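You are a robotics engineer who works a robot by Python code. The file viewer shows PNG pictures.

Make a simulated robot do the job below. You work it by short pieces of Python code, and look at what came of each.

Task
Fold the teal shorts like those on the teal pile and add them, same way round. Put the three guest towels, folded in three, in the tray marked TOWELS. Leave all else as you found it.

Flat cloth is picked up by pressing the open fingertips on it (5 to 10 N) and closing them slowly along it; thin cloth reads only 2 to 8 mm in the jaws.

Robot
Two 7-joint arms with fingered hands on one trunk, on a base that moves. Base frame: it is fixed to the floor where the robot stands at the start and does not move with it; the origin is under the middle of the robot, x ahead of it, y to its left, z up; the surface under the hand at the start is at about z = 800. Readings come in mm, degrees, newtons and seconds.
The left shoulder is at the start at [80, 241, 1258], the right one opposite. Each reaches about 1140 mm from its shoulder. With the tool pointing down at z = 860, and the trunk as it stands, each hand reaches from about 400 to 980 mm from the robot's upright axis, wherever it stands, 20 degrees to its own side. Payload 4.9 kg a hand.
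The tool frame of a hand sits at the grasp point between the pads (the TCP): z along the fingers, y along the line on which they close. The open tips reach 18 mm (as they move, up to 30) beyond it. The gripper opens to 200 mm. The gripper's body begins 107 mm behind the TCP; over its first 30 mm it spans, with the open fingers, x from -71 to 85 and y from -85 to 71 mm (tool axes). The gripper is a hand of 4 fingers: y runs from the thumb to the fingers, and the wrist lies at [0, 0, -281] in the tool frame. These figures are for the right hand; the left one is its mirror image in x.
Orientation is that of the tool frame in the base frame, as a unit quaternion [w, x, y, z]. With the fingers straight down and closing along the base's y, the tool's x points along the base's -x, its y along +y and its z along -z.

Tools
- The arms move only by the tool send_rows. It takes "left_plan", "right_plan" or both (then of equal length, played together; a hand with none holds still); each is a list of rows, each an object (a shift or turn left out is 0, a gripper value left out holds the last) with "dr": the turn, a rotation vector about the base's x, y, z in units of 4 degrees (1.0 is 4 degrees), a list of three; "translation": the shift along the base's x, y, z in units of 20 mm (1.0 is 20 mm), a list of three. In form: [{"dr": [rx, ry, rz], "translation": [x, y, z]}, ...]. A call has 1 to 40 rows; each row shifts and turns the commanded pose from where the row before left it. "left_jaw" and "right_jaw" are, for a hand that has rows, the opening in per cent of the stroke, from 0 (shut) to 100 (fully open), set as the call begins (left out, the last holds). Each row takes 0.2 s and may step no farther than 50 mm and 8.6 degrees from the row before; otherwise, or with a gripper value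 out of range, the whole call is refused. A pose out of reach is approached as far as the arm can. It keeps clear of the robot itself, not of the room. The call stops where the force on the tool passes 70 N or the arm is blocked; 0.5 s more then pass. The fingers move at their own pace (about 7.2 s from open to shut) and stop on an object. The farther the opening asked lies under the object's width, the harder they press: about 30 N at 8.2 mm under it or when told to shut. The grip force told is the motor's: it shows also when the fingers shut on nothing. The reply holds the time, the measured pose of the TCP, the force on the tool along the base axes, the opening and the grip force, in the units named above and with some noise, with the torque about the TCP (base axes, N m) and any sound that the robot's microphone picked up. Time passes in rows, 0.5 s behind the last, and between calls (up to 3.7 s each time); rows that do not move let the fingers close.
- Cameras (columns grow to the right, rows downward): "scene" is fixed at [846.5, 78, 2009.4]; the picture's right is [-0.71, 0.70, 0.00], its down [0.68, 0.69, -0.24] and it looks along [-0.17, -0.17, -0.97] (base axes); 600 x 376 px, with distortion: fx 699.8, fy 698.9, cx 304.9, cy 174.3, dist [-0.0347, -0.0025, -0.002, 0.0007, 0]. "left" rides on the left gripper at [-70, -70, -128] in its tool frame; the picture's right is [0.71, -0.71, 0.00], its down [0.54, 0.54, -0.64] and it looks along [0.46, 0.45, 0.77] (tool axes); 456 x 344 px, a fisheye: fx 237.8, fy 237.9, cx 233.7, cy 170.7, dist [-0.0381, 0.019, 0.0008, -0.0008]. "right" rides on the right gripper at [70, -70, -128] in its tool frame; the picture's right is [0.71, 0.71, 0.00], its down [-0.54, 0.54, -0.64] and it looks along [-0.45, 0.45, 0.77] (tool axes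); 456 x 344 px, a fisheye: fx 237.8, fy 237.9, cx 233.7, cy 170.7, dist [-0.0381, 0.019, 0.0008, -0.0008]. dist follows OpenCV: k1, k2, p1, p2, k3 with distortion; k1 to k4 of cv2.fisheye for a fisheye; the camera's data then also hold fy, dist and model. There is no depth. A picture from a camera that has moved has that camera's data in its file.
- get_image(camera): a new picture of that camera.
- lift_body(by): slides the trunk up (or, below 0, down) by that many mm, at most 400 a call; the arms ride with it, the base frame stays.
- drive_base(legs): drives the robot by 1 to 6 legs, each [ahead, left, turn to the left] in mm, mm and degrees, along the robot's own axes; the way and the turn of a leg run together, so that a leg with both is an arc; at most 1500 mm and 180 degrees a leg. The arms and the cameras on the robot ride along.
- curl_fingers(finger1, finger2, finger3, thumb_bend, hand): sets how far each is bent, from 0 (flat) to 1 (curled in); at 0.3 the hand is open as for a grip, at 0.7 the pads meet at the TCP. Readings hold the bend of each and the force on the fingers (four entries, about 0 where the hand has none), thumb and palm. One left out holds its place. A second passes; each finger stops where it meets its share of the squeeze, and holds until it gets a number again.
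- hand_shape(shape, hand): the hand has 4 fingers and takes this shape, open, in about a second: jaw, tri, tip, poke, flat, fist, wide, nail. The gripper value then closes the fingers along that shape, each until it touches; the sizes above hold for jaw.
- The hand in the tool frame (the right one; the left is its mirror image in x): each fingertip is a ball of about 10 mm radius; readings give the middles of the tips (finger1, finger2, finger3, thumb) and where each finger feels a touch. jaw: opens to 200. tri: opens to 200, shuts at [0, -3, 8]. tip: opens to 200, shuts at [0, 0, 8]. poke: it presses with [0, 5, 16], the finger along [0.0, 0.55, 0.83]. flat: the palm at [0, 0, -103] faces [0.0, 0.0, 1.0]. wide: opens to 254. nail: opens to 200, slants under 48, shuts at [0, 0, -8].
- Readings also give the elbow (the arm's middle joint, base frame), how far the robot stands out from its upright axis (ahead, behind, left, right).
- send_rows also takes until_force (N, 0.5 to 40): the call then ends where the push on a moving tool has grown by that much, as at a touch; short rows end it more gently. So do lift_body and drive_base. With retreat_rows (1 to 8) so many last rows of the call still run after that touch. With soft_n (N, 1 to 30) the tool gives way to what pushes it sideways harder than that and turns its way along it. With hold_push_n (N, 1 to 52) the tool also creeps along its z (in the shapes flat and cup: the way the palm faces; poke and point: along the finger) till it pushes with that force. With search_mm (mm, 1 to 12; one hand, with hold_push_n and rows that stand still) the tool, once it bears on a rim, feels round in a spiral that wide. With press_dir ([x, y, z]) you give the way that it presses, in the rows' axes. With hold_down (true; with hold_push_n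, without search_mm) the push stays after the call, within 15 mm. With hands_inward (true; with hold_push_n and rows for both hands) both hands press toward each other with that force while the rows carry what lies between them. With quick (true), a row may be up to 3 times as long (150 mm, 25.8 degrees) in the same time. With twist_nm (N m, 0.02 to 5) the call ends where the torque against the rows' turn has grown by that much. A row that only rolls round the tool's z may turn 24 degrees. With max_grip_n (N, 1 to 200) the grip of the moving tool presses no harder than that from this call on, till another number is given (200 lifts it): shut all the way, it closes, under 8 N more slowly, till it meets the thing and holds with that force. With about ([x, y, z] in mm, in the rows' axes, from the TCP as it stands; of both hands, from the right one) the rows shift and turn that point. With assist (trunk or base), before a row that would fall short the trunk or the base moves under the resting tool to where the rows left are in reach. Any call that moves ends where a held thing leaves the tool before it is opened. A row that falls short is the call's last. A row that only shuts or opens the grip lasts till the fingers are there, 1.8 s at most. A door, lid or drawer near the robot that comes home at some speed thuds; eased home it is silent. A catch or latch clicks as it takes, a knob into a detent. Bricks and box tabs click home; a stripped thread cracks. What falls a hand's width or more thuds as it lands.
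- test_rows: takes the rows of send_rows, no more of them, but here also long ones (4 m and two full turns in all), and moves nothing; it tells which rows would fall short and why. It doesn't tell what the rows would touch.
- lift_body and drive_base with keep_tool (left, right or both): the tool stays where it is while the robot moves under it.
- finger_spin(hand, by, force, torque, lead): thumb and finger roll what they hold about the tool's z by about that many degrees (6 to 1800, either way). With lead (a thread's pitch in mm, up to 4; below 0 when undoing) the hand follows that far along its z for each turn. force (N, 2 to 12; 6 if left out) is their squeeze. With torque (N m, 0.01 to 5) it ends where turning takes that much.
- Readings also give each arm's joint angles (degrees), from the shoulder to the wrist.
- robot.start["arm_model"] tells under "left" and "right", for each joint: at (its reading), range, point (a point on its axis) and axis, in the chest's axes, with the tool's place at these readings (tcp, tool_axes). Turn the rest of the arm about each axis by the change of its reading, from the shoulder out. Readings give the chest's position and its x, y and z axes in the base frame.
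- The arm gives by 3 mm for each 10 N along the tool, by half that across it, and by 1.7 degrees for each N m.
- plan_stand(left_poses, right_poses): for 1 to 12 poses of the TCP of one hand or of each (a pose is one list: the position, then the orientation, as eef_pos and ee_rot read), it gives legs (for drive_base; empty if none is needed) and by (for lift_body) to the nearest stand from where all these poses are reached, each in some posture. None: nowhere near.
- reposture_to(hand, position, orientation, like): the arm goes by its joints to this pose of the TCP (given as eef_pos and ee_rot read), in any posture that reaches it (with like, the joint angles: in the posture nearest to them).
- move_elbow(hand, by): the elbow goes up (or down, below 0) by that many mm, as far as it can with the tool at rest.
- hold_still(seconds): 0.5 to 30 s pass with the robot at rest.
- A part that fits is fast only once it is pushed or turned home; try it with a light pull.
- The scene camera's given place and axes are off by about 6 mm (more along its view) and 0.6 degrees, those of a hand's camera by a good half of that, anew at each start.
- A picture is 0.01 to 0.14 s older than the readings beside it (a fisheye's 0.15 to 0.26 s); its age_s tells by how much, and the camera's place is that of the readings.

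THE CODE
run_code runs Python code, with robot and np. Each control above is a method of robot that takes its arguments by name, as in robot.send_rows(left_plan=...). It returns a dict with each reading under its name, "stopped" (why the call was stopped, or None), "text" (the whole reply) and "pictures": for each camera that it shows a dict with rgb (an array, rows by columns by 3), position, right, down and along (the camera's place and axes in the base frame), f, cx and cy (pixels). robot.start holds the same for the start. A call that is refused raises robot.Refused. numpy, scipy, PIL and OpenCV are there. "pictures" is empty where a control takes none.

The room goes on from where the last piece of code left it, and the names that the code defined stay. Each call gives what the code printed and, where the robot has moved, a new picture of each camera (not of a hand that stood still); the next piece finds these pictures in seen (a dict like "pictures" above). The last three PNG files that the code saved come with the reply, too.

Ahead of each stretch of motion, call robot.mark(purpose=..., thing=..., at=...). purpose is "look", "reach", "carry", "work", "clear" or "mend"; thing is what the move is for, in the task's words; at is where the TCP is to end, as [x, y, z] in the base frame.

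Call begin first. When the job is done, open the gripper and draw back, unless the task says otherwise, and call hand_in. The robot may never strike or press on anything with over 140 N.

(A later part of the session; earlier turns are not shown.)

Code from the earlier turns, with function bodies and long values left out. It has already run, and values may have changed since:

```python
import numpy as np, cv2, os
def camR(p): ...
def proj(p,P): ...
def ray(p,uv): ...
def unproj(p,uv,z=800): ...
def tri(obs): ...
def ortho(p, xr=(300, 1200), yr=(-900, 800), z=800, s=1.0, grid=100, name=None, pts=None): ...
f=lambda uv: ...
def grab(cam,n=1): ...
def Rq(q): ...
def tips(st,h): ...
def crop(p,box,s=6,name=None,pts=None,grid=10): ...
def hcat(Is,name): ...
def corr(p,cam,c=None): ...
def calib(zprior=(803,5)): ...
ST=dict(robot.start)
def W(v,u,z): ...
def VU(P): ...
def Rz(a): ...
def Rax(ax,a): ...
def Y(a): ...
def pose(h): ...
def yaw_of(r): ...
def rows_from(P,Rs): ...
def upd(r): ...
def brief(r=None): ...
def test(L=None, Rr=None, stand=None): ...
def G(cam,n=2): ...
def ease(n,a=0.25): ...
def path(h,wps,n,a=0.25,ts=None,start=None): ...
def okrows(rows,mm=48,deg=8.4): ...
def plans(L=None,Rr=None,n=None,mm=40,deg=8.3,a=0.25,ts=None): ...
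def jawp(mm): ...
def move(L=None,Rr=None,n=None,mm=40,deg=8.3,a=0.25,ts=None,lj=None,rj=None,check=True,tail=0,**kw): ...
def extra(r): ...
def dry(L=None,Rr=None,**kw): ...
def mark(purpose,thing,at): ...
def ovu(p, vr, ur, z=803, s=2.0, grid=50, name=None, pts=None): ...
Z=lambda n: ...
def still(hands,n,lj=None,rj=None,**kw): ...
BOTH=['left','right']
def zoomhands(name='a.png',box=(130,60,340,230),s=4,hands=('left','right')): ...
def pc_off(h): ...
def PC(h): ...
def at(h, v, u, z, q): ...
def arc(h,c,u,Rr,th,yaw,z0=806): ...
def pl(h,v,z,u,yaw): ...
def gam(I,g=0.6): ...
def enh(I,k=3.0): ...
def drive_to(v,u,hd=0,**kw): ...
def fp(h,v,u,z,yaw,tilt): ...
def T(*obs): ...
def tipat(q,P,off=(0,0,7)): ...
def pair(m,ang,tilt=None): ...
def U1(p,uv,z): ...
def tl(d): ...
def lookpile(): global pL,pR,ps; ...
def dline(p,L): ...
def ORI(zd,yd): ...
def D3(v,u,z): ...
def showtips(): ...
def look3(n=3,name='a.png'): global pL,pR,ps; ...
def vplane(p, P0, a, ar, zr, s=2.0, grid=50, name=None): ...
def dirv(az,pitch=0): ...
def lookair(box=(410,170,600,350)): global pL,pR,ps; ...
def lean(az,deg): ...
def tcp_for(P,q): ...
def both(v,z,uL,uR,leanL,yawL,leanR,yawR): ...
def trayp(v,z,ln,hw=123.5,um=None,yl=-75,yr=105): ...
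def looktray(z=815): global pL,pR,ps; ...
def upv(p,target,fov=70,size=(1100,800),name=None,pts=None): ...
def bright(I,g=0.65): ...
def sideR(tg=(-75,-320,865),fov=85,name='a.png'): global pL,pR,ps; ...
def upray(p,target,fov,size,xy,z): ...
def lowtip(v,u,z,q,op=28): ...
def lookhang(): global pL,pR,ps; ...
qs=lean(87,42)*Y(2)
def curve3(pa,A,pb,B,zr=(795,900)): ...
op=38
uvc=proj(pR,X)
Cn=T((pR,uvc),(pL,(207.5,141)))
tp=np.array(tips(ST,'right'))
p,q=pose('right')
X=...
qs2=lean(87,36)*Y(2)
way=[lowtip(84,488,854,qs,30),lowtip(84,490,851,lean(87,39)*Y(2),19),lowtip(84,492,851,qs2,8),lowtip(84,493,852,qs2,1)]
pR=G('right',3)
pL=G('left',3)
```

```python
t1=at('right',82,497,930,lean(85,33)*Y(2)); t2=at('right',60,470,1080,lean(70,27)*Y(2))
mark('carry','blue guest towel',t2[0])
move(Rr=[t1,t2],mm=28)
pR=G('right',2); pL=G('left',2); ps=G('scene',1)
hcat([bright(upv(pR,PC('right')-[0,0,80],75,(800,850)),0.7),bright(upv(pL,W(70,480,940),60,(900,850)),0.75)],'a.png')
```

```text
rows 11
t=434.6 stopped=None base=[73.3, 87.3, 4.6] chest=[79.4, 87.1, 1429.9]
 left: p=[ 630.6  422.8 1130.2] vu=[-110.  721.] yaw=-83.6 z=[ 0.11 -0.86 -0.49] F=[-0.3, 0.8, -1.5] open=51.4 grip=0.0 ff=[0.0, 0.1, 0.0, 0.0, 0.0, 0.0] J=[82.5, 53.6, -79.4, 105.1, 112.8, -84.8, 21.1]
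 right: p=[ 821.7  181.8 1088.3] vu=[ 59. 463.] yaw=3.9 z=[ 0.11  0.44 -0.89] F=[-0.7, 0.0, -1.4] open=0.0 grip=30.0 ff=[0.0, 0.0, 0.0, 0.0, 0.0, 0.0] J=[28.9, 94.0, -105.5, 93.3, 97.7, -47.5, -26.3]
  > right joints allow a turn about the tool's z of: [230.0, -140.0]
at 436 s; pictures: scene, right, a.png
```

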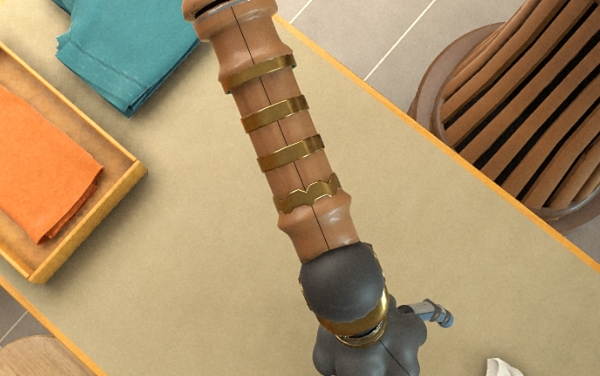

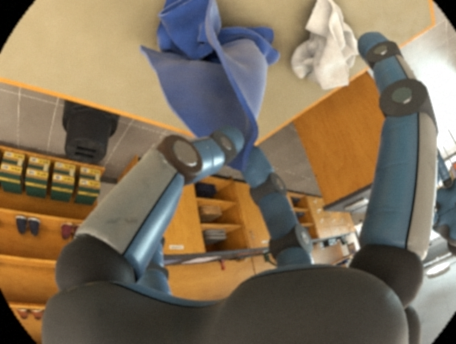

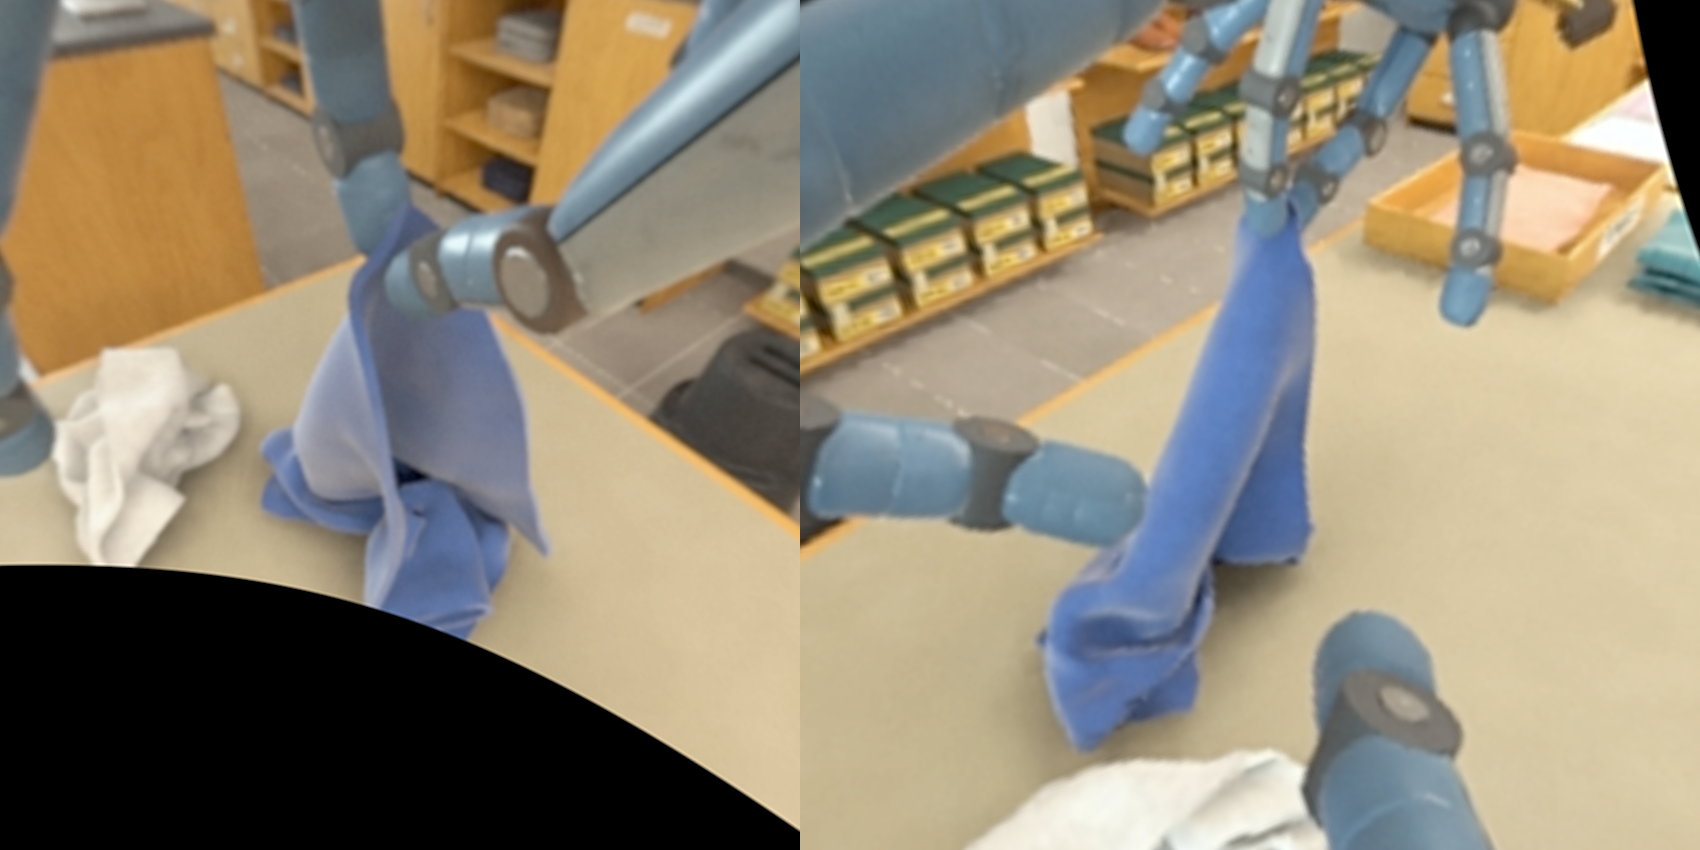

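```python
t1=at('right',20,445,1240,lean(35,24)*Y(45)); t2=at('right',-110,400,1400,lean(0,25)*Y(95))
dry(Rr=[t1,t2],mm=30)
mark('carry','blue guest towel',t2[0])
move(Rr=[t1,t2],mm=28,deg=6,tail=3)
pR=G('right',2); pL=G('left',2); ps=G('scene',1)
A=PC('right')
hcat([bright(crop(ps,(380,200,600,376),4,grid=10),0.7),bright(upv(pL,A-[0,0,300],75,(700,930)),0.75)],'a.png')
```

```text
17 every row is in reach
right fingertips at the last pose, as now bent (base frame): [[670.0, -10.0, 1404.0], [651.0, 102.0, 1396.0], [650.0, 219.0, 1404.0], [668.0, 105.0, 1404.0]]
rows 26
t=440.8 stopped=None base=[73.3, 87.3, 4.6] chest=[78.9, 87.1, 1427.1]
 left: p=[ 630.9  422.9 1130.1] vu=[-110.  721.] yaw=-83.6 z=[ 0.11 -0.86 -0.49] F=[-0.6, 0.4, -2.9] open=51.4 grip=0.1 ff=[0.0, 0.0, 0.0, 0.0, 0.0, 0.1] J=[82.3, 53.8, -79.2, 105.2, 112.9, -84.8, 21.4]
 right: p=[ 657.4  104.6 1409.7] vu=[-112.  401.] yaw=94.7 z=[ 0.42  0.04 -0.91] F=[0.8, 0.1, -0.5] open=0.0 grip=30.1 ff=[0.0, 0.0, 0.0, 0.0, 0.0, 0.1] J=[34.8, 112.5, -69.2, 121.3, 94.7, -94.6, -90.4]
  > right joints allow a turn about the tool's z of: [260.0, -80.0]
at 444 s; pictures: scene, right, a.png
```

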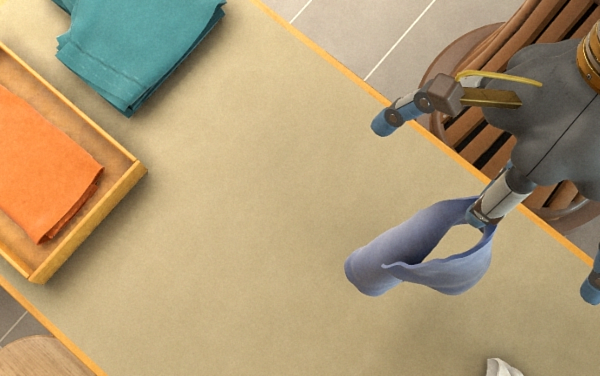

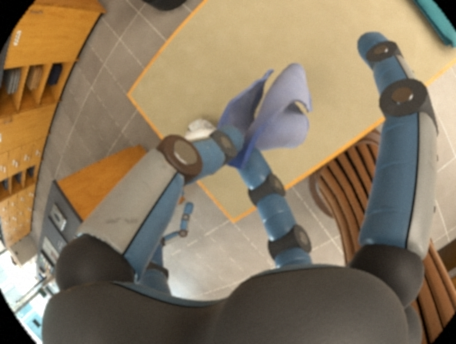

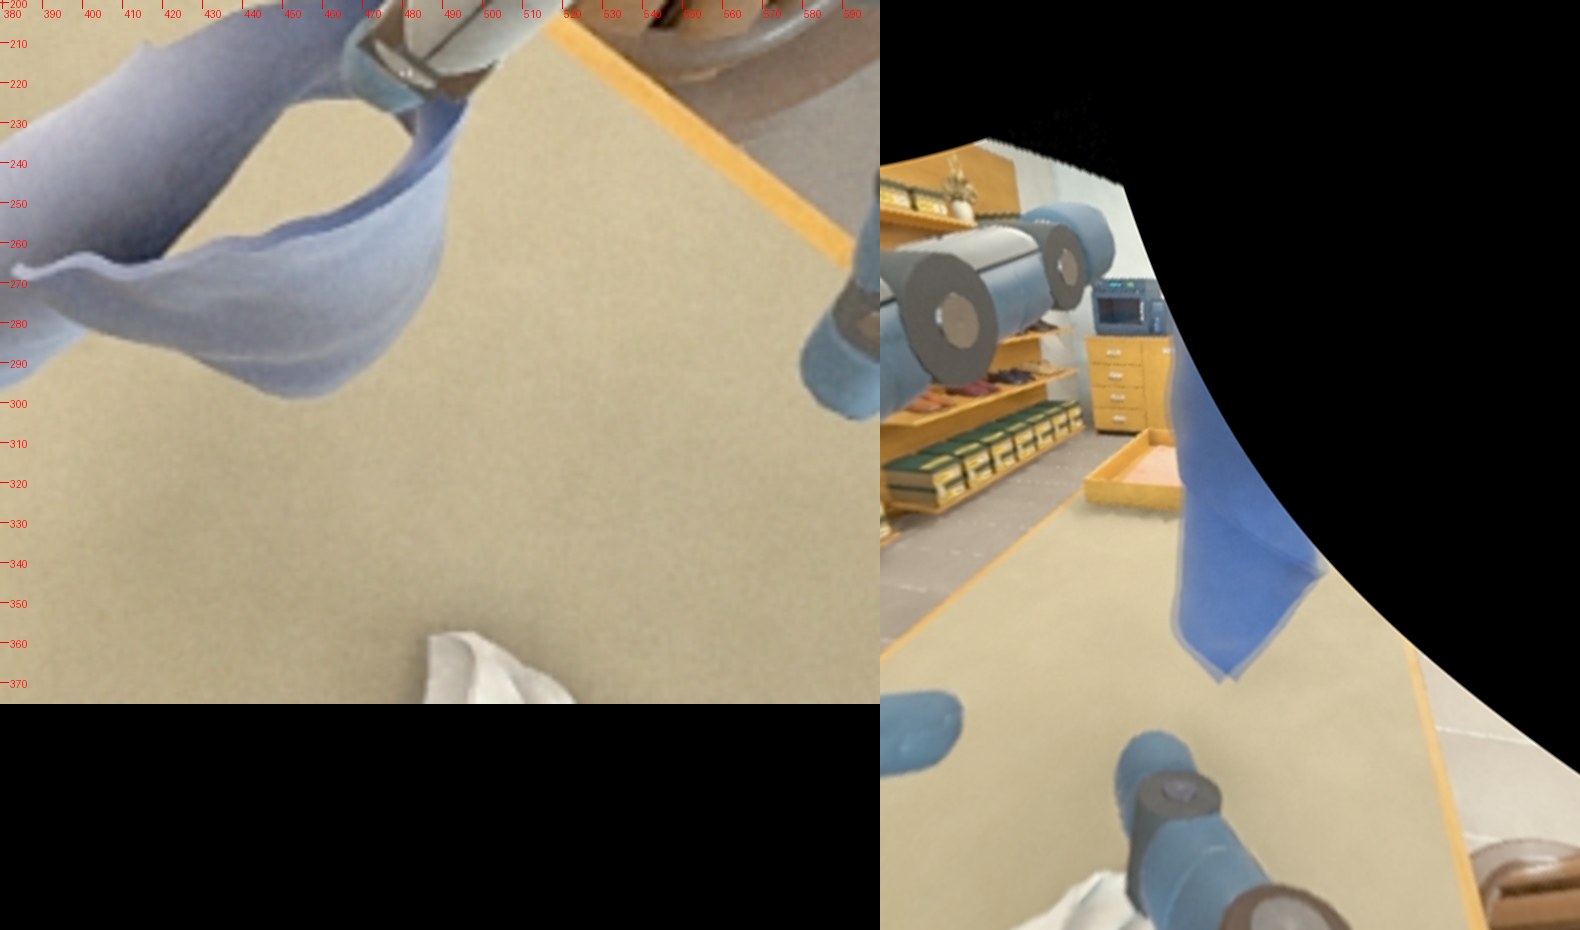

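```python
ps=G('scene',1); pR=G('right',1); pL=G('left',1)
hcat([bright(crop(ps,(335,185,515,310),5,grid=10),0.8),bright(crop(pR,(205,50,325,175),7,grid=10),0.8)],'a.png')
bright(crop(pL,(120,0,300,120),6,grid=10),0.8).save('b.png')
```

```text
at 449 s; pictures: a.png, b.png
```

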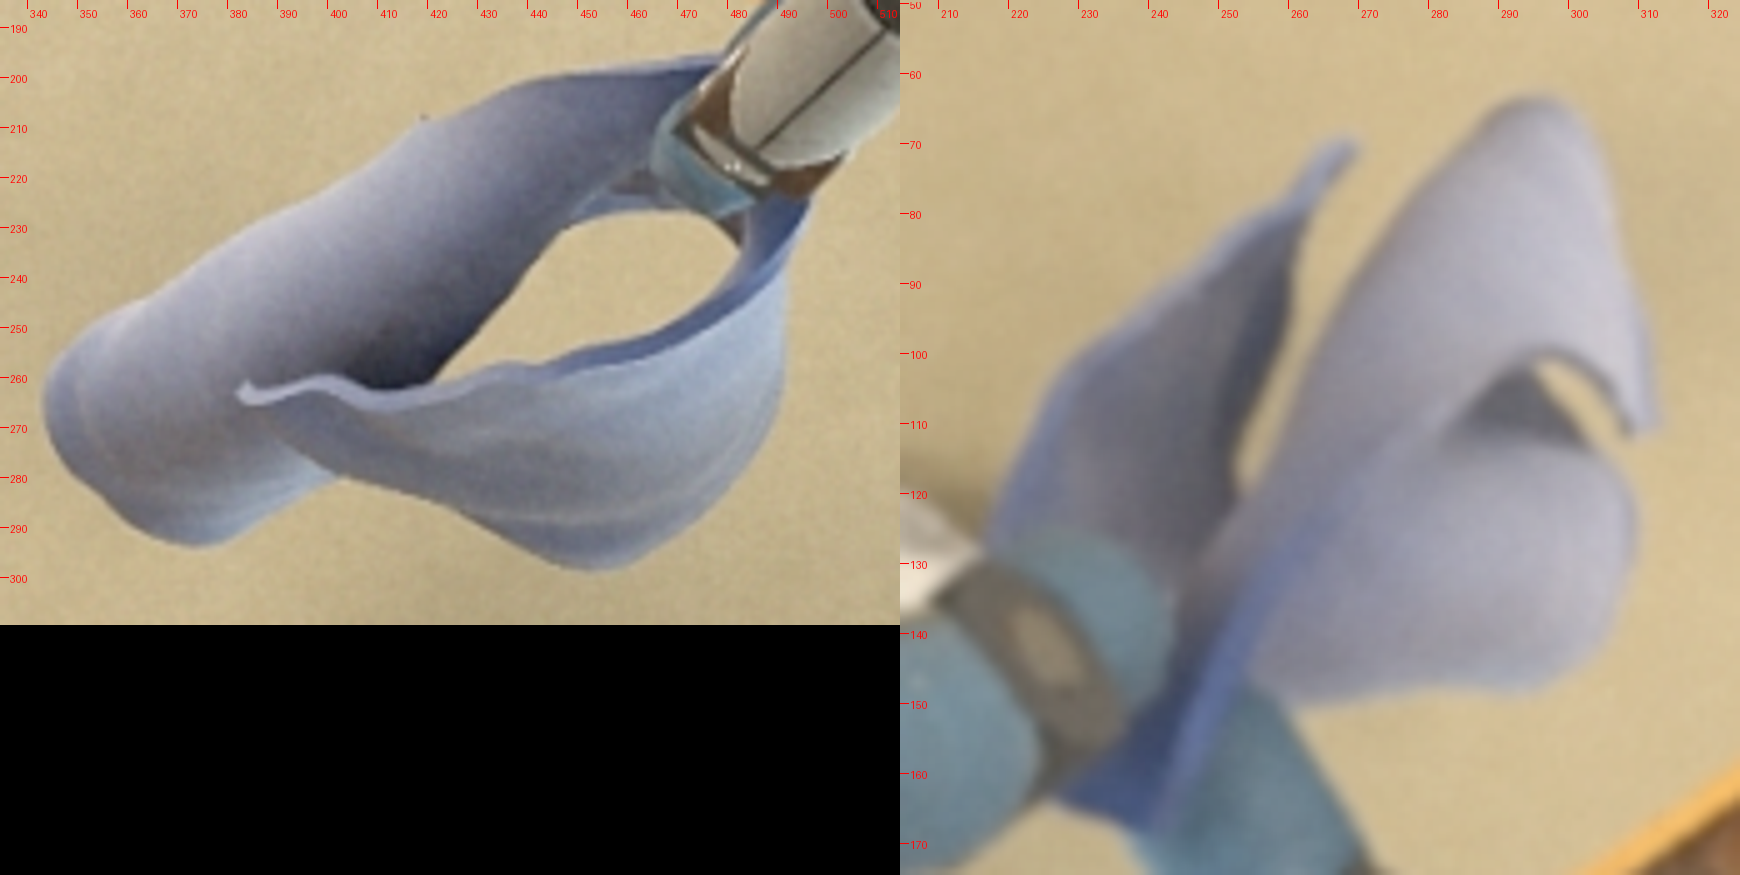

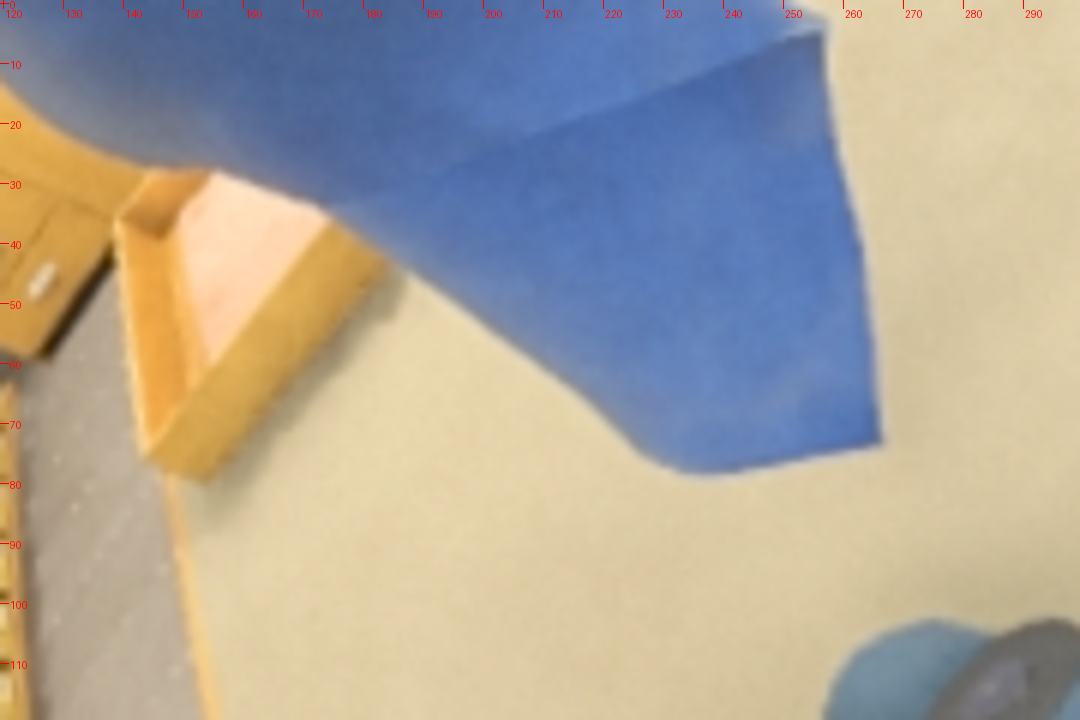

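```python
N=T((ps,(383,262)),(pR,(268.5,70.5)))
print(np.linalg.norm(N-PC('right')),proj(pL,N))
ed=curve3(ps,[(390,264),(400,260),(410,265),(422,263),(435,258),(450,256),(465,252)],pR,[(268.5,70.5),(262,77),(256,80),(250,85),(240,93),(229,101),(222,114),(217,126)],zr=(1000,1400))
lo=curve3(ps,[(390,271),(400,279),(415,283),(428,288),(440,295),(452,298)],pR,[(268.5,70.5),(263,78),(260.5,88),(260,98),(256,108),(253,116),(254,122)],zr=(950,1400))
for k in [(266,73),(256,4)]:
    print([ (VU(U1(pL,k,z)).round(),z) for z in (830,860,890,920,950)])
print(VU(U1(ps,(419,208),940)))
print([VU(U1(ps,uv,900)).round() for uv in [(344,265),(375,293),(400,280),(365,243)]])
```

```text
[-46. 368.] 1178.9 [2.4, 2.4]
231.85844441758218 [121.63606008  11.03209941]
(390, 264) [-48. 373.] 1184 0.0 [266.8  72.1]
(400, 260) [-54. 378.] 1218 0.1 [262.6  76.5]
(410, 265) [-54. 390.] 1235 0.0 [254.1  81.7]
(422, 263) [-58. 397.] 1268 0.1 [246.2  88.1]
(435, 258) [-63. 402.] 1308 0.1 [236.5  95.6]
(450, 256) [-69. 410.] 1335 0.1 [225.8 107. ]
(465, 252) [-77. 417.] 1354 0.1 [219.1 120.8]
(390, 271) [-46. 379.] 1158 0.1 [266.1  73.8]
(400, 279) [-48. 395.] 1140 0.1 [262.2  81.2]
(415, 283) [-59. 413.] 1123 0.1 [260.4  91.9]
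(428, 288) [-68. 432.] 1100 0.0 [258.8 100.9]
(440, 295) [-74. 451.] 1080 0.0 [255.8 108.4]
(452, 298) [-82. 466.] 1078 0.0 [253.2 115.5]
[(array([-103.,  398.]), 830), (array([-109.,  426.]), 860), (array([-115.,  455.]), 890), (array([-121.,  483.]), 920), (array([-126.,  512.]), 950)]
[(array([-213.,  141.]), 830), (array([-211.,  188.]), 860), (array([-209.,  235.]), 890), (array([-207.,  282.]), 920), (array([-205.,  328.]), 950)]
[-182.47393468  357.47196995]
[array([-43., 323.]), array([-40., 389.]), array([-82., 406.]), array([-92., 326.])]
at 449 s; pictures: none, as the robot has not moved
```

```python
am=robot.start['arm_model']
for h in BOTH:
    print(h,[j['range'] for j in am[h]['joints']] if 'joints' in am[h] else am[h])
for yw in (160,170,180,190):
    for (v,u,la,ln) in [(-110,400,0,25),(-110,400,40,30),(-200,400,0,25),(-110,300,30,25),(-110,400,-40,25)]:
        t=test(Rr=[at('right',v,u,1400,lean(la,ln)*Y(130)),at('right',v,u,1400,lean(la,ln)*Y(yw))])
        print(yw,v,u,la,ln,t[:110].replace('\n',' '))
```

```text
left {'at': [58.59, 83.16, -84.99, 113.85, 85.54, -97.2, 144.61], 'range': [[-107.0, 107.0], [-66.0, 124.0], [-147.0, 147.0], [2.0, 147.0], [-164.0, 164.0], [-115.0, 115.0], [-172.0, 172.0]], 'point': [[73.8, 241.0, 110.8], [74.3, 241.0, 0.5], [143.8, 354.7, -15.2], [341.4, 598.8, -48.0], [451.0, 515.5, -33.8], [611.7, 288.3, 2.8], [612.3, 288.3, -67.2]], 'axis': [[-0.0045, 0.0001, 1.0], [0.8534, -0.5212, 0.0039], [-0.518, -0.8474, 0.1169], [0.0172, -0.1469, -0.989], [-0.5728, 0.8093, -0.1301], [-0.8157, -0.5784, -0.0068], [-0.0084, 0.0001, 1.0]], 'slides': [False, False, False, False, False, False, False], 'tcp': [614.1, 288.3, -277.9], 'tool_axes': [[-1.0, 0.001, -0.0084], [0.001, 1.0, -0.0001], [0.0084, -0.0001, -1.0]]}
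right {'at': [58.68, 80.84, -84.55, 108.72, 82.76, -97.95, -40.89], 'range': [[-107.0, 107.0], [-66.0, 124.0], [-147.0, 147.0], [2.0, 147.0], [-164.0, 164.0], [-115.0, 115.0], [-172.0, 172.0]], 'point': [[73.8, -240.8, 110.8], [74.3, -240.9, 0.5], [143.3, -354.0, -20.5], [339.6, -597.1, -65.6], [456.7, -524.6, -51.6], [638.5, -314.5, -11.5], [639.1, -314.6, -81.5]], 'axis': [[0.0045, -0.0001, -1.0], [-0.8543, -0.5198, -0.0038], [0.5139, -0.8434, -0.1568], [-0.0032, -0.1847, 0.9828], [0.6476, 0.7485, 0.1428], [0.7555, -0.6551, 0.0076], [0.0087, -0.0016, -1.0]], 'slides': [False, False, False, False, False, False, False], 'tcp': [641.0, -315.0, -292.2], 'tool_axes': [[-1.0, 0.0007, -0.0087], [0.0007, 1.0, -0.0015], [0.0087, -0.0016, -1.0]]}
160 -110 400 0 25 every row is in reach right fingertips at the last pose, as now bent (base frame): [[756.0, 64.0, 1449.0], [65
160 -110 400 40 30 every row is in reach right fingertips at the last pose, as now bent (base frame): [[762.0, 59.0, 1429.0], [65
160 -200 400 0 25 every row is in reach right fingertips at the last pose, as now bent (base frame): [[667.0, 56.0, 1449.0], [56
160 -110 300 30 25 every row is in reach right fingertips at the last pose, as now bent (base frame): [[770.0, -39.0, 1433.0], [6
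160 -110 400 -40 25 every row is in reach right fingertips at the last pose, as now bent (base frame): [[758.0, 72.0, 1451.0], [65
170 -110 400 0 25 every row is in reach right fingertips at the last pose, as now bent (base frame): [[761.0, 84.0, 1451.0], [65
170 -110 400 40 30 every row is in reach right fingertips at the last pose, as now bent (base frame): [[765.0, 77.0, 1438.0], [65
170 -200 400 0 25 every row is in reach right fingertips at the last pose, as now bent (base frame): [[671.0, 76.0, 1451.0], [56
170 -110 300 30 25 right hand would fall short: row 2 (row 2: joint 7 at its end (1 is at the shoulder); short by 0.0 mm and 6.0 
170 -110 400 -40 25 every row is in reach right fingertips at the last pose, as now bent (base frame): [[763.0, 91.0, 1448.0], [65
180 -110 400 0 25 every row is in reach right fingertips at the last pose, as now bent (base frame): [[762.0, 104.0, 1453.0], [6
180 -110 400 40 30 right hand would fall short: row 2 (row 2: joint 7 at its end (1 is at the shoulder); short by 0.0 mm and 7.0 
180 -200 400 0 25 every row is in reach right fingertips at the last pose, as now bent (base frame): [[672.0, 96.0, 1453.0], [56
180 -110 300 30 25 right hand would fall short: row 2 (row 2: joint 7 at its end (1 is at the shoulder); short by 1.0 mm and 15.0
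180 -110 400 -40 25 right hand would fall short: row 2 (row 2: joint 6, 7 at its end (1 is at the shoulder); short by 1.0 mm and 4
190 -110 400 0 25 right hand would fall short: row 2 (row 2: joint 7 at its end (1 is at the shoulder); short by 2.0 mm and 14.0
190 -110 400 40 30 right hand would fall short: row 2 (row 2: joint 7 at its end (1 is at the shoulder); short by 0.0 mm and 17.0
190 -200 400 0 25 every row is in reach right fingertips at the last pose, as now bent (base frame): [[670.0, 116.0, 1453.0], [5
190 -110 300 30 25 right hand would fall short: row 2 (row 2: joint 7 at its end (1 is at the shoulder); short by 0.0 mm and 25.0
190 -110 400 -40 25 right hand would fall short: row 2 (row 2: joint 6, 7 at its end (1 is at the shoulder); short by 1.0 mm and 1
at 449 s; pictures: scene
```

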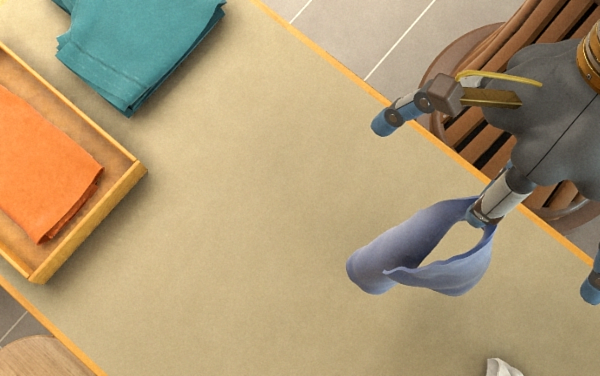

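```python
def ok(t): return 'fall short' not in t
def why(t):
    import re
    return 'ok' if ok(t) else re.sub(r'\(1 is at the shoulder\)','',t[t.find('(')+1:t.find('(')+95]).replace('\n',' ')
for (v,u) in [(-200,400),(-260,400),(-260,300),(-260,500),(-320,400),(-320,300)]:
    ym=None
    for yw in range(160,231,10):
        if ok(test(Rr=[at('right',v,u,1400,lean(0,20)*Y(130)),at('right',v,u,1400,lean(0,20)*Y(yw))])): ym=yw
        else: break
    if ym is None: print(v,u,'none'); continue
    D_=ym-95; Nn=np.array([v,u])+72*np.array([np.cos(np.radians(-27+D_)),np.sin(np.radians(-27+D_))])
    out=[]
    for az in (-120,-135,-150,-165):
        q=lean(az,70)*Y(az)
        t=test(L=[tcp_for(W(Nn[0]+80,Nn[1]+150,1200),lean(-110,70)*Y(-110)),tcp_for(W(Nn[0],Nn[1],1185),q)])
        out.append((az,why(t)[:70]))
    print(v,u,'ym',ym,'need az',-70+D_-180,Nn.round()); [print('    ',o) for o in out]
```

```text
-200 400 ym 190 need az -155 [-173.  467.]
     (-120, 'ok')
     (-135, 'ok')
     (-150, 'ok')
     (-165, 'ok')
-260 400 ym 200 need az -145 [-245.  470.]
     (-120, 'ok')
     (-135, 'ok')
     (-150, 'ok')
     (-165, 'ok')
-260 300 ym 190 need az -155 [-233.  367.]
     (-120, 'ok')
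     (-135, 'ok')
     (-150, 'ok')
     (-165, 'ok')
-260 500 ym 200 need az -145 [-245.  570.]
     (-120, 'ok')
     (-135, 'ok')
     (-150, 'ok')
     (-165, 'ok')
-320 400 ym 210 need az -135 [-317.  472.]
     (-120, 'ok')
     (-135, 'ok')
     (-150, 'ok')
     (-165, 'ok')
-320 300 ym 200 need az -145 [-305.  370.]
     (-120, 'ok')
     (-135, 'ok')
     (-150, 'ok')
     (-165, 'ok')
at 449 s; pictures: scene
```

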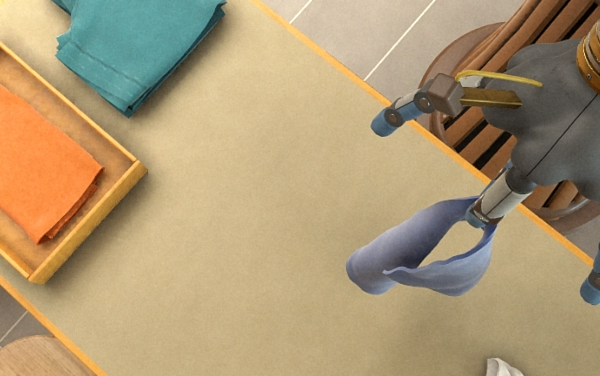

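```python
for la,ln,yw in [(45,20,188),(30,20,188),(15,20,190),(0,20,190)]:
    tR=at('right',-210,400,1400,lean(la,ln)*Y(yw))
    t=test(Rr=[at('right',-160,400,1400,lean(la/2,22)*Y(140)),tR]); print(la,why(t))
    if ok(t): break
qN=lean(-152,72)*Y(-152)
tL=tcp_for(W(-50,545,1205),qN)
Lw=[tcp_for(W(-60,650,1170),lean(-120,66)*Y(-120)),tL]; Rw=[at('right',-160,400,1400,lean(la/2,22)*Y(140)),tR]
dry(L=Lw,Rr=Rw,deg=6)
mark('reach','blue guest towel',tL[0])
move(L=Lw,Rr=Rw,deg=5.5,lj=48,tail=6)
ps=G('scene',1); pR=G('right',1); pL=G('left',1)
hcat([bright(crop(ps,(400,130,600,330),4,grid=10),0.8),bright(upv(pL,W(-180,450,1180),70,(900,900)),0.75)],'a.png')
```

```text
45 ok
20 left hand would fall short: row 20 (row 20: joint 5, 6 at its end (1 is at the shoulder); short by 3.0 mm and 1.0 degrees; another posture of the arm reaches the last pose; with assist the robot looks for a place from which the rows are in reach)
left fingertips at the last pose, as now bent (base frame): [[678.0, 251.0, 1350.0], [725.0, 223.0, 1208.0], [769.0, 277.0, 1074.0], [688.0, 283.0, 1202.0]]
right fingertips at the last pose, as now bent (base frame): [[669.0, 107.0, 1434.0], [561.0, 84.0, 1398.0], [448.0, 82.0, 1374.0], [558.0, 104.0, 1402.0]]
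TEST: left hand would fall short: row 21 (row 21: joint 5, 6 at its end (1 is at the shoulder); short by 3.0 mm and 1.0 degrees; another posture of the arm reaches the last pose; with assist the robot looks for a place from which the rows are in reach)
left fingertips at the last pose, as now bent (base frame): [[678.0, 251.0, 1350.0], [725.0, 224.0, 1208.0], [769.0, 278.0, 1074.0], [688.0, 283.0, 1202.0]]
right fingertips at the last pose, as now bent (base frame): [[669.0, 107.0, 1434.0], [560.0, 84.0, 1398.0], [448.0, 82.0, 1374.0], [558.0, 104.0, 1402.0]]
Traceback (most recent call last):
  File "code143", line 10, in <module>
    move(L=Lw,Rr=Rw,deg=5.5,lj=48,tail=6)
    ~~~~^^^^^^^^^^^^^^^^^^^^^^^^^^^^^^^^^
  File "code8", line 35, in move
    if 'fall short' in t: print('TEST:',t); raise RuntimeError('would fall short')
                                            ^^^^^^^^^^^^^^^^^^^^^^^^^^^^^^^^^^^^^^
RuntimeError: would fall short
at 449 s; pictures: scene
```

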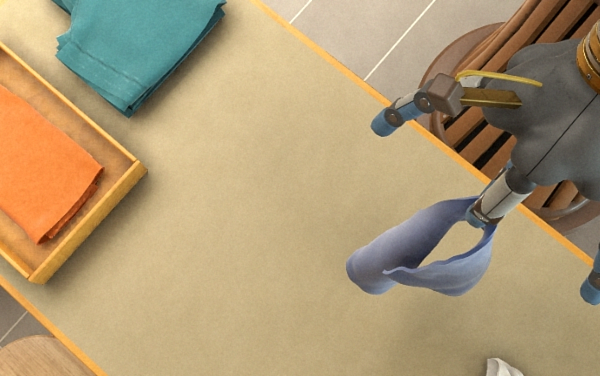

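```python
for la,ln,yw in [(45,20,195),(35,20,195),(45,20,190)]:
    tR=at('right',-230,400,1400,lean(la,ln)*Y(yw))
    t=test(Rr=[at('right',-170,400,1400,lean(la/2,22)*Y(143)),tR]); print(la,yw,why(t))
    if ok(t): break
qN=lean(-142,70)*Y(-142)
tL=tcp_for(W(-90,555,1200),qN)
Lw=[tcp_for(W(-80,650,1168),lean(-115,65)*Y(-115)),tL]; Rw=[at('right',-170,400,1400,lean(la/2,22)*Y(143)),tR]
mark('reach','blue guest towel',tL[0])
move(L=Lw,Rr=Rw,deg=5.5,lj=48,tail=6)
ps=G('scene',1); pR=G('right',1); pL=G('left',1)
hcat([bright(crop(ps,(400,100,600,330),4,grid=10),0.8),bright(upv(pL,W(-200,450,1180),70,(900,900)),0.75)],'a.png')
```

```text
45 195 row 2: joint 6, 7 at its end ; short by 5.0 mm and 5.0 degrees; another 
35 195 row 2: joint 6, 7 at its end ; short by 3.0 mm and 4.0 degrees; another 
45 190 ok
rows 27
t=454.3 stopped=None base=[73.3, 87.3, 4.6] chest=[80.3, 86.0, 1427.2]
 left: p=[ 671.   264.4 1203.3] vu=[-84. 559.] yaw=-138.8 z=[-0.69 -0.64 -0.34] F=[0.4, 3.0, -0.8] open=47.4 grip=0.1 ff=[0.0, 0.1, 0.0, 0.0, 0.0, 0.0] J=[38.4, 69.1, -76.2, 72.5, 136.5, -111.9, -7.1]
 right: p=[ 537.4   90.5 1411. ] vu=[-233.  398.] yaw=-168.0 z=[ 0.22  0.26 -0.94] F=[0.1, -0.2, -0.6] open=0.0 grip=29.8 ff=[0.0, 0.0, 0.0, 0.0, 0.0, 0.0] J=[27.0, 86.8, -45.4, 132.9, 100.8, -114.6, -171.5]
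  > left joints allow a turn about the tool's z of: [160.0, -200.0]
  > right joints allow a turn about the tool's z of: [350.0, 0.0]
at 456 s; pictures: scene, right, left, a.png
```

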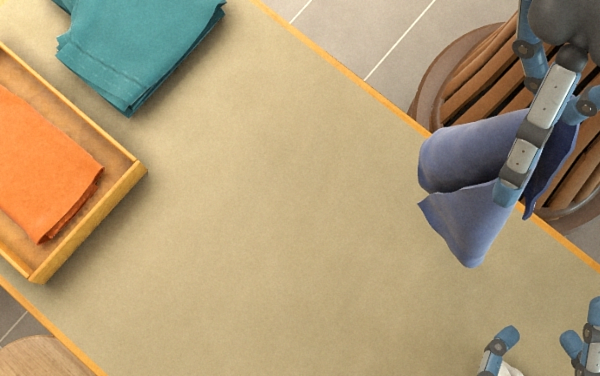

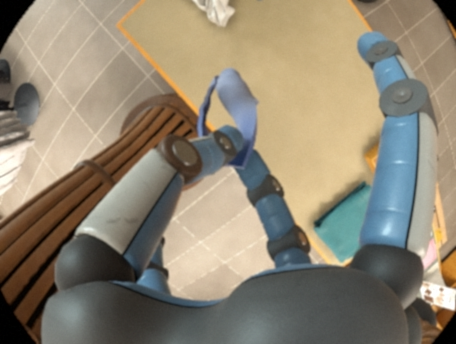

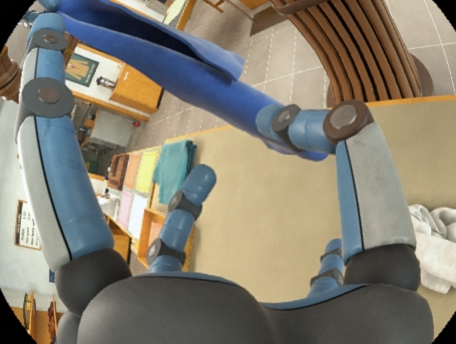

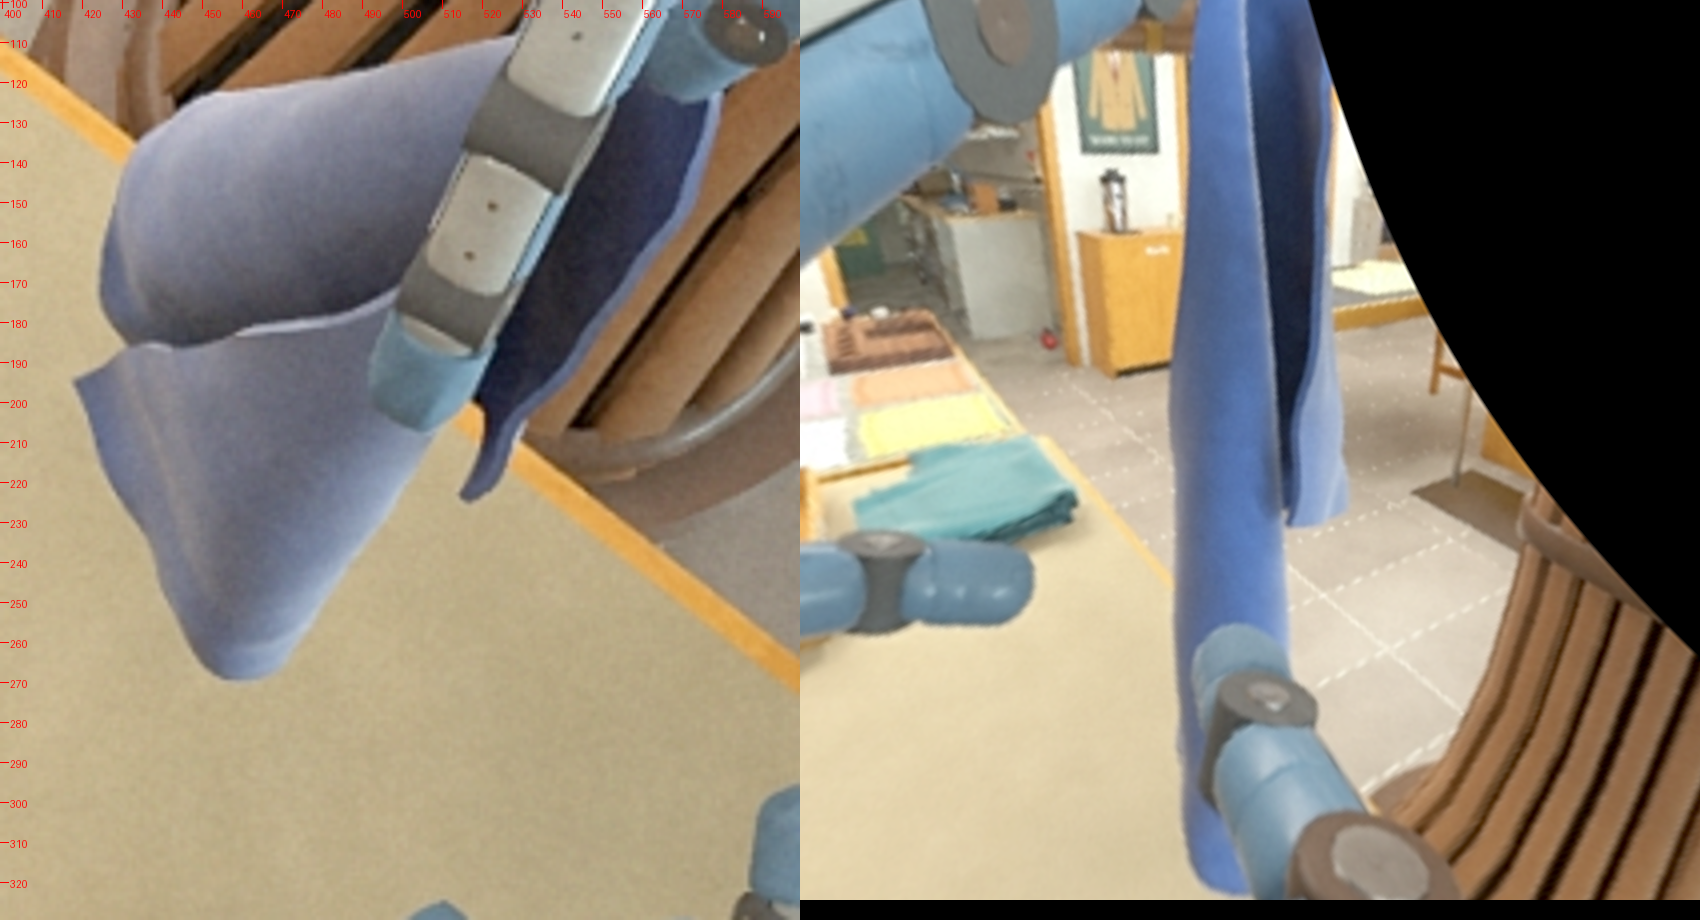

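```python
ps=G('scene',1); pL=G('left',1); pR=G('right',1)
hcat([bright(crop(ps,(440,150,580,280),6,grid=10),0.8),bright(crop(pL,(150,10,270,130),7,grid=10),0.75)],'a.png')
bright(crop(pR,(180,55,280,175),7,grid=10),0.8).save('b.png')
```

```text
at 458 s; pictures: a.png, b.png
```

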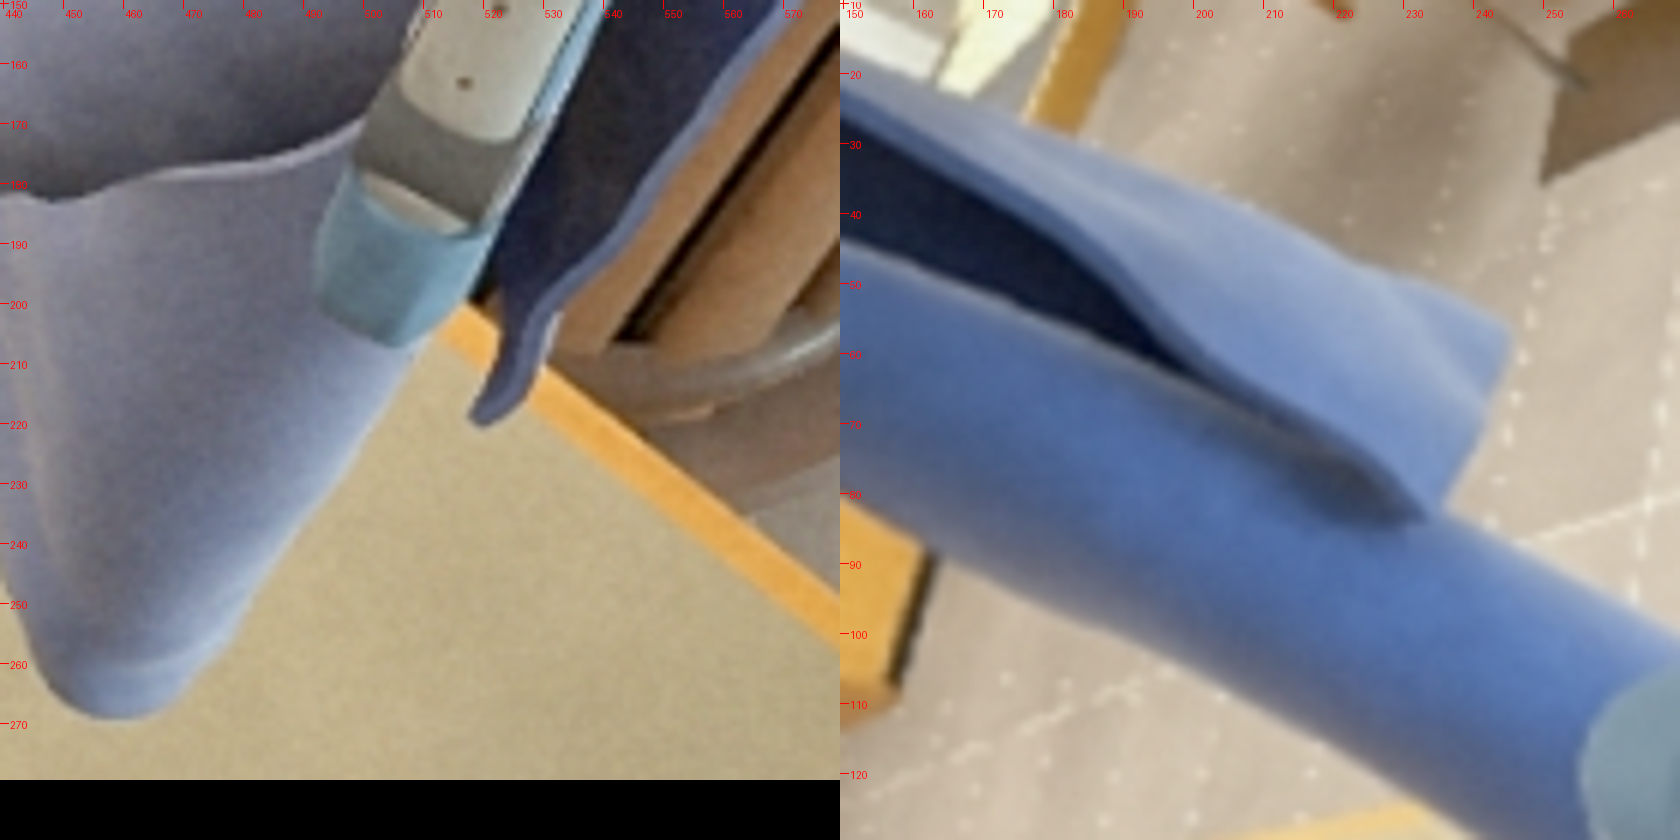

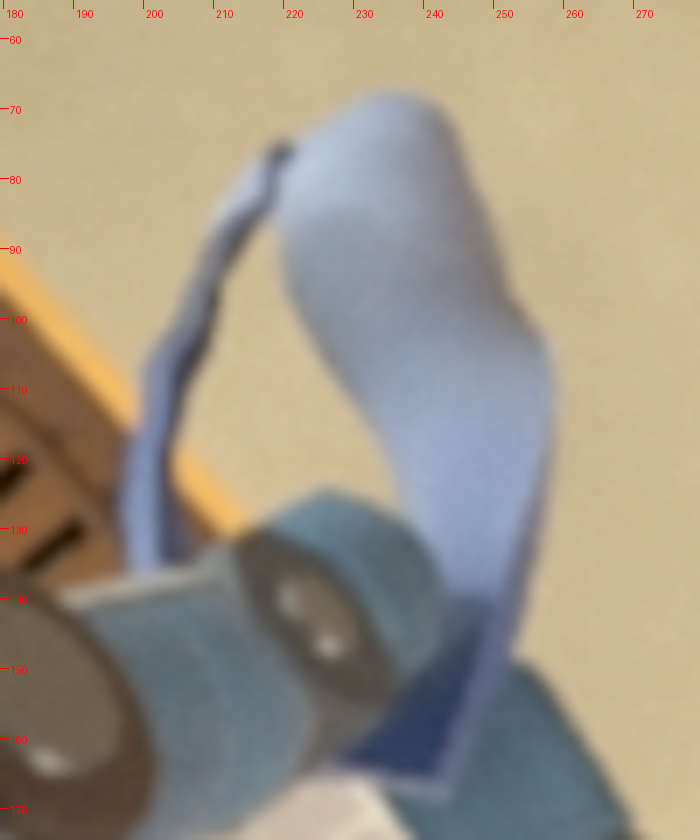

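```python
N=T((ps,(519.5,219)),(pL,(234,84)))
print(proj(pR,N)); N2=T((pR,(220,76)),(pL,(234,84)))
ed=curve3(pL,[(224,75),(212,68),(200,61),(190,51),(180,42),(165,33)],ps,[(519.5,219),(526,214),(528.5,203),(534,196),(543,188),(550,177),(560,165),(570,150)],zr=(1050,1400))
for k in [(238,76),(242,67),(245,58)]:
    print(k,[(VU(U1(pL,k,z)).round().tolist(),z,proj(ps,U1(pL,k,z)).round().tolist(),proj(pR,U1(pL,k,z)).round().tolist()) for z in (1160,1145,1130,1115)])
# lobe silhouette seen from the scene camera, at the corner's height
for uv in [(505,209),(495,226),(485,241),(475,259),(460,269)]:
    print(uv,[(VU(U1(ps,uv,z)).round().tolist(),z) for z in (1200,1150,1050,950)])
for uv in [(222,102),(219,88),(230,70),(243,73)]:
    print('R',uv,[(VU(U1(pR,uv,z)).round().tolist(),z) for z in (1200,1150,1050,950)])
# repeat to see the swing
for i in range(3):
    p_=G('scene',1); im=p_['rgb'][195:235,505:540].astype(float); m=(im[...,2]>im[...,0]+10); ys,xs=np.nonzero(m); k=np.argmax(ys-0.5*xs); print(xs[k]+505,ys[k]+195)
```

```text
[-203.  464.] 1144.4 [0.2, 0.2]
[219.371912    76.34670119]
[-203.  464.] 1144.8 [0.7, 0.7]
(224, 75) [-208.  463.] 1162 0.2 [525.9 213.7]
(212, 68) [-212.  458.] 1178 0.1 [527.9 205.9]
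(200, 61) [-215.  454.] 1196 0.1 [531.2 199.6]
(190, 51) [-222.  453.] 1212 0.5 [538.  191.7]
(180, 42) [-226.  453.] 1228 0.6 [545. 186.]
(165, 33) [-231.  449.] 1250 0.2 [550.5 176.7]
(238, 76) [([-199.0, 489.0], 1160, [538.0, 232.0], [211.0, 63.0]), ([-214.0, 469.0], 1145, [528.0, 215.0], [213.0, 78.0]), ([-229.0, 449.0], 1130, [519.0, 199.0], [214.0, 92.0]), ([-244.0, 429.0], 1115, [511.0, 183.0], [215.0, 105.0])]
(242, 67) [([-211.0, 493.0], 1160, [546.0, 227.0], [204.0, 66.0]), ([-227.0, 473.0], 1145, [537.0, 209.0], [205.0, 81.0]), ([-244.0, 454.0], 1130, [529.0, 193.0], [206.0, 95.0]), ([-260.0, 434.0], 1115, [521.0, 176.0], [207.0, 108.0])]
(245, 58) [([-224.0, 495.0], 1160, [553.0, 220.0], [198.0, 70.0]), ([-242.0, 475.0], 1145, [545.0, 202.0], [198.0, 86.0]), ([-259.0, 456.0], 1130, [537.0, 185.0], [199.0, 100.0]), ([-277.0, 437.0], 1115, [530.0, 168.0], [200.0, 113.0])]
(505, 209) [([-184.0, 436.0], 1200), ([-200.0, 441.0], 1150), ([-232.0, 451.0], 1050), ([-264.0, 460.0], 950)]
(495, 226) [([-160.0, 440.0], 1200), ([-175.0, 445.0], 1150), ([-204.0, 454.0], 1050), ([-233.0, 464.0], 950)]
(485, 241) [([-138.0, 441.0], 1200), ([-151.0, 446.0], 1150), ([-178.0, 456.0], 1050), ([-204.0, 467.0], 950)]
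(475, 259) [([-114.0, 445.0], 1200), ([-126.0, 450.0], 1150), ([-149.0, 461.0], 1050), ([-173.0, 472.0], 950)]
(460, 269) [([-93.0, 439.0], 1200), ([-104.0, 444.0], 1150), ([-125.0, 453.0], 1050), ([-146.0, 463.0], 950)]
R (222, 102) [([-227.0, 427.0], 1200), ([-230.0, 426.0], 1150), ([-235.0, 423.0], 1050), ([-241.0, 419.0], 950)]
R (219, 88) [([-216.0, 447.0], 1200), ([-217.0, 448.0], 1150), ([-220.0, 450.0], 1050), ([-223.0, 452.0], 950)]
R (230, 70) [([-185.0, 457.0], 1200), ([-183.0, 460.0], 1150), ([-177.0, 465.0], 1050), ([-171.0, 470.0], 950)]
R (243, 73) [([-173.0, 441.0], 1200), ([-169.0, 442.0], 1150), ([-160.0, 442.0], 1050), ([-151.0, 443.0], 950)]
505 213
505 213
505 214
at 458 s; pictures: none, as the robot has not moved
```

```python
def hightip(v,u,z,q,op): return (W(v,u,z)-q.apply([0,(op+20)/2,8]),q)
op=30
for az,ln in [(-152,76),(-150,72),(-148,70)]:
    qN=lean(az,ln)*Y(az)
    Lw=[hightip(-135,474,1178,lean(-146,72)*Y(-146),op),hightip(-193,450,1168,qN,op),hightip(-227,447,1167,qN,op)]
    t=robot.test_rows(**plans(L=Lw,mm=16))['text']; print(az,ln,why(t))
    if ok(t): break
mark('reach','blue guest towel',Lw[-1][0])
move(L=Lw,mm=16,lj=op,tail=2)
showtips()
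ps=G('scene',1); pL=G('left',1); pR=G('right',1)
hcat([bright(crop(ps,(460,150,600,280),6,grid=10),0.8),bright(upv(pL,PC('left'),60,(800,800)),0.75)],'a.png')
bright(crop(pR,(160,35,280,175),6,grid=10),0.8).save('b.png')
```

```text
-152 76 ok
rows 17
t=461.7 stopped=None base=[73.3, 87.3, 4.6] chest=[80.0, 85.5, 1427.6]
 left: p=[ 532.3  164.3 1166.3] vu=[-231.  472.] yaw=-148.2 z=[-0.81 -0.53 -0.25] F=[0.5, -0.6, 0.3] open=30.7 grip=0.1 ff=[0.0, 0.0, 0.0, 0.0, 0.1, 0.1] J=[40.4, 59.0, -82.7, 93.8, 136.0, -104.0, -0.3]
 right: p=[ 537.7   90.1 1410.8] vu=[-233.  398.] yaw=-168.0 z=[ 0.22  0.26 -0.94] F=[0.1, 0.1, -0.5] open=0.0 grip=29.9 ff=[0.1, 0.0, 0.0, 0.0, 0.1, 0.0] J=[27.0, 86.7, -45.5, 132.9, 100.7, -114.5, -171.6]
  > left joints allow a turn about the tool's z of: [180.0, -200.0]
left [([-258.0, 472.0], 1311), ([-228.0, 448.0], 1166), ([-182.0, 483.0], 1028), ([-248.0, 490.0], 1162)]
right [([-120.0, 405.0], 1435), ([-232.0, 389.0], 1398), ([-342.0, 393.0], 1374), ([-231.0, 409.0], 1403)]
at 463 s; pictures: scene, left, a.png, b.png
```

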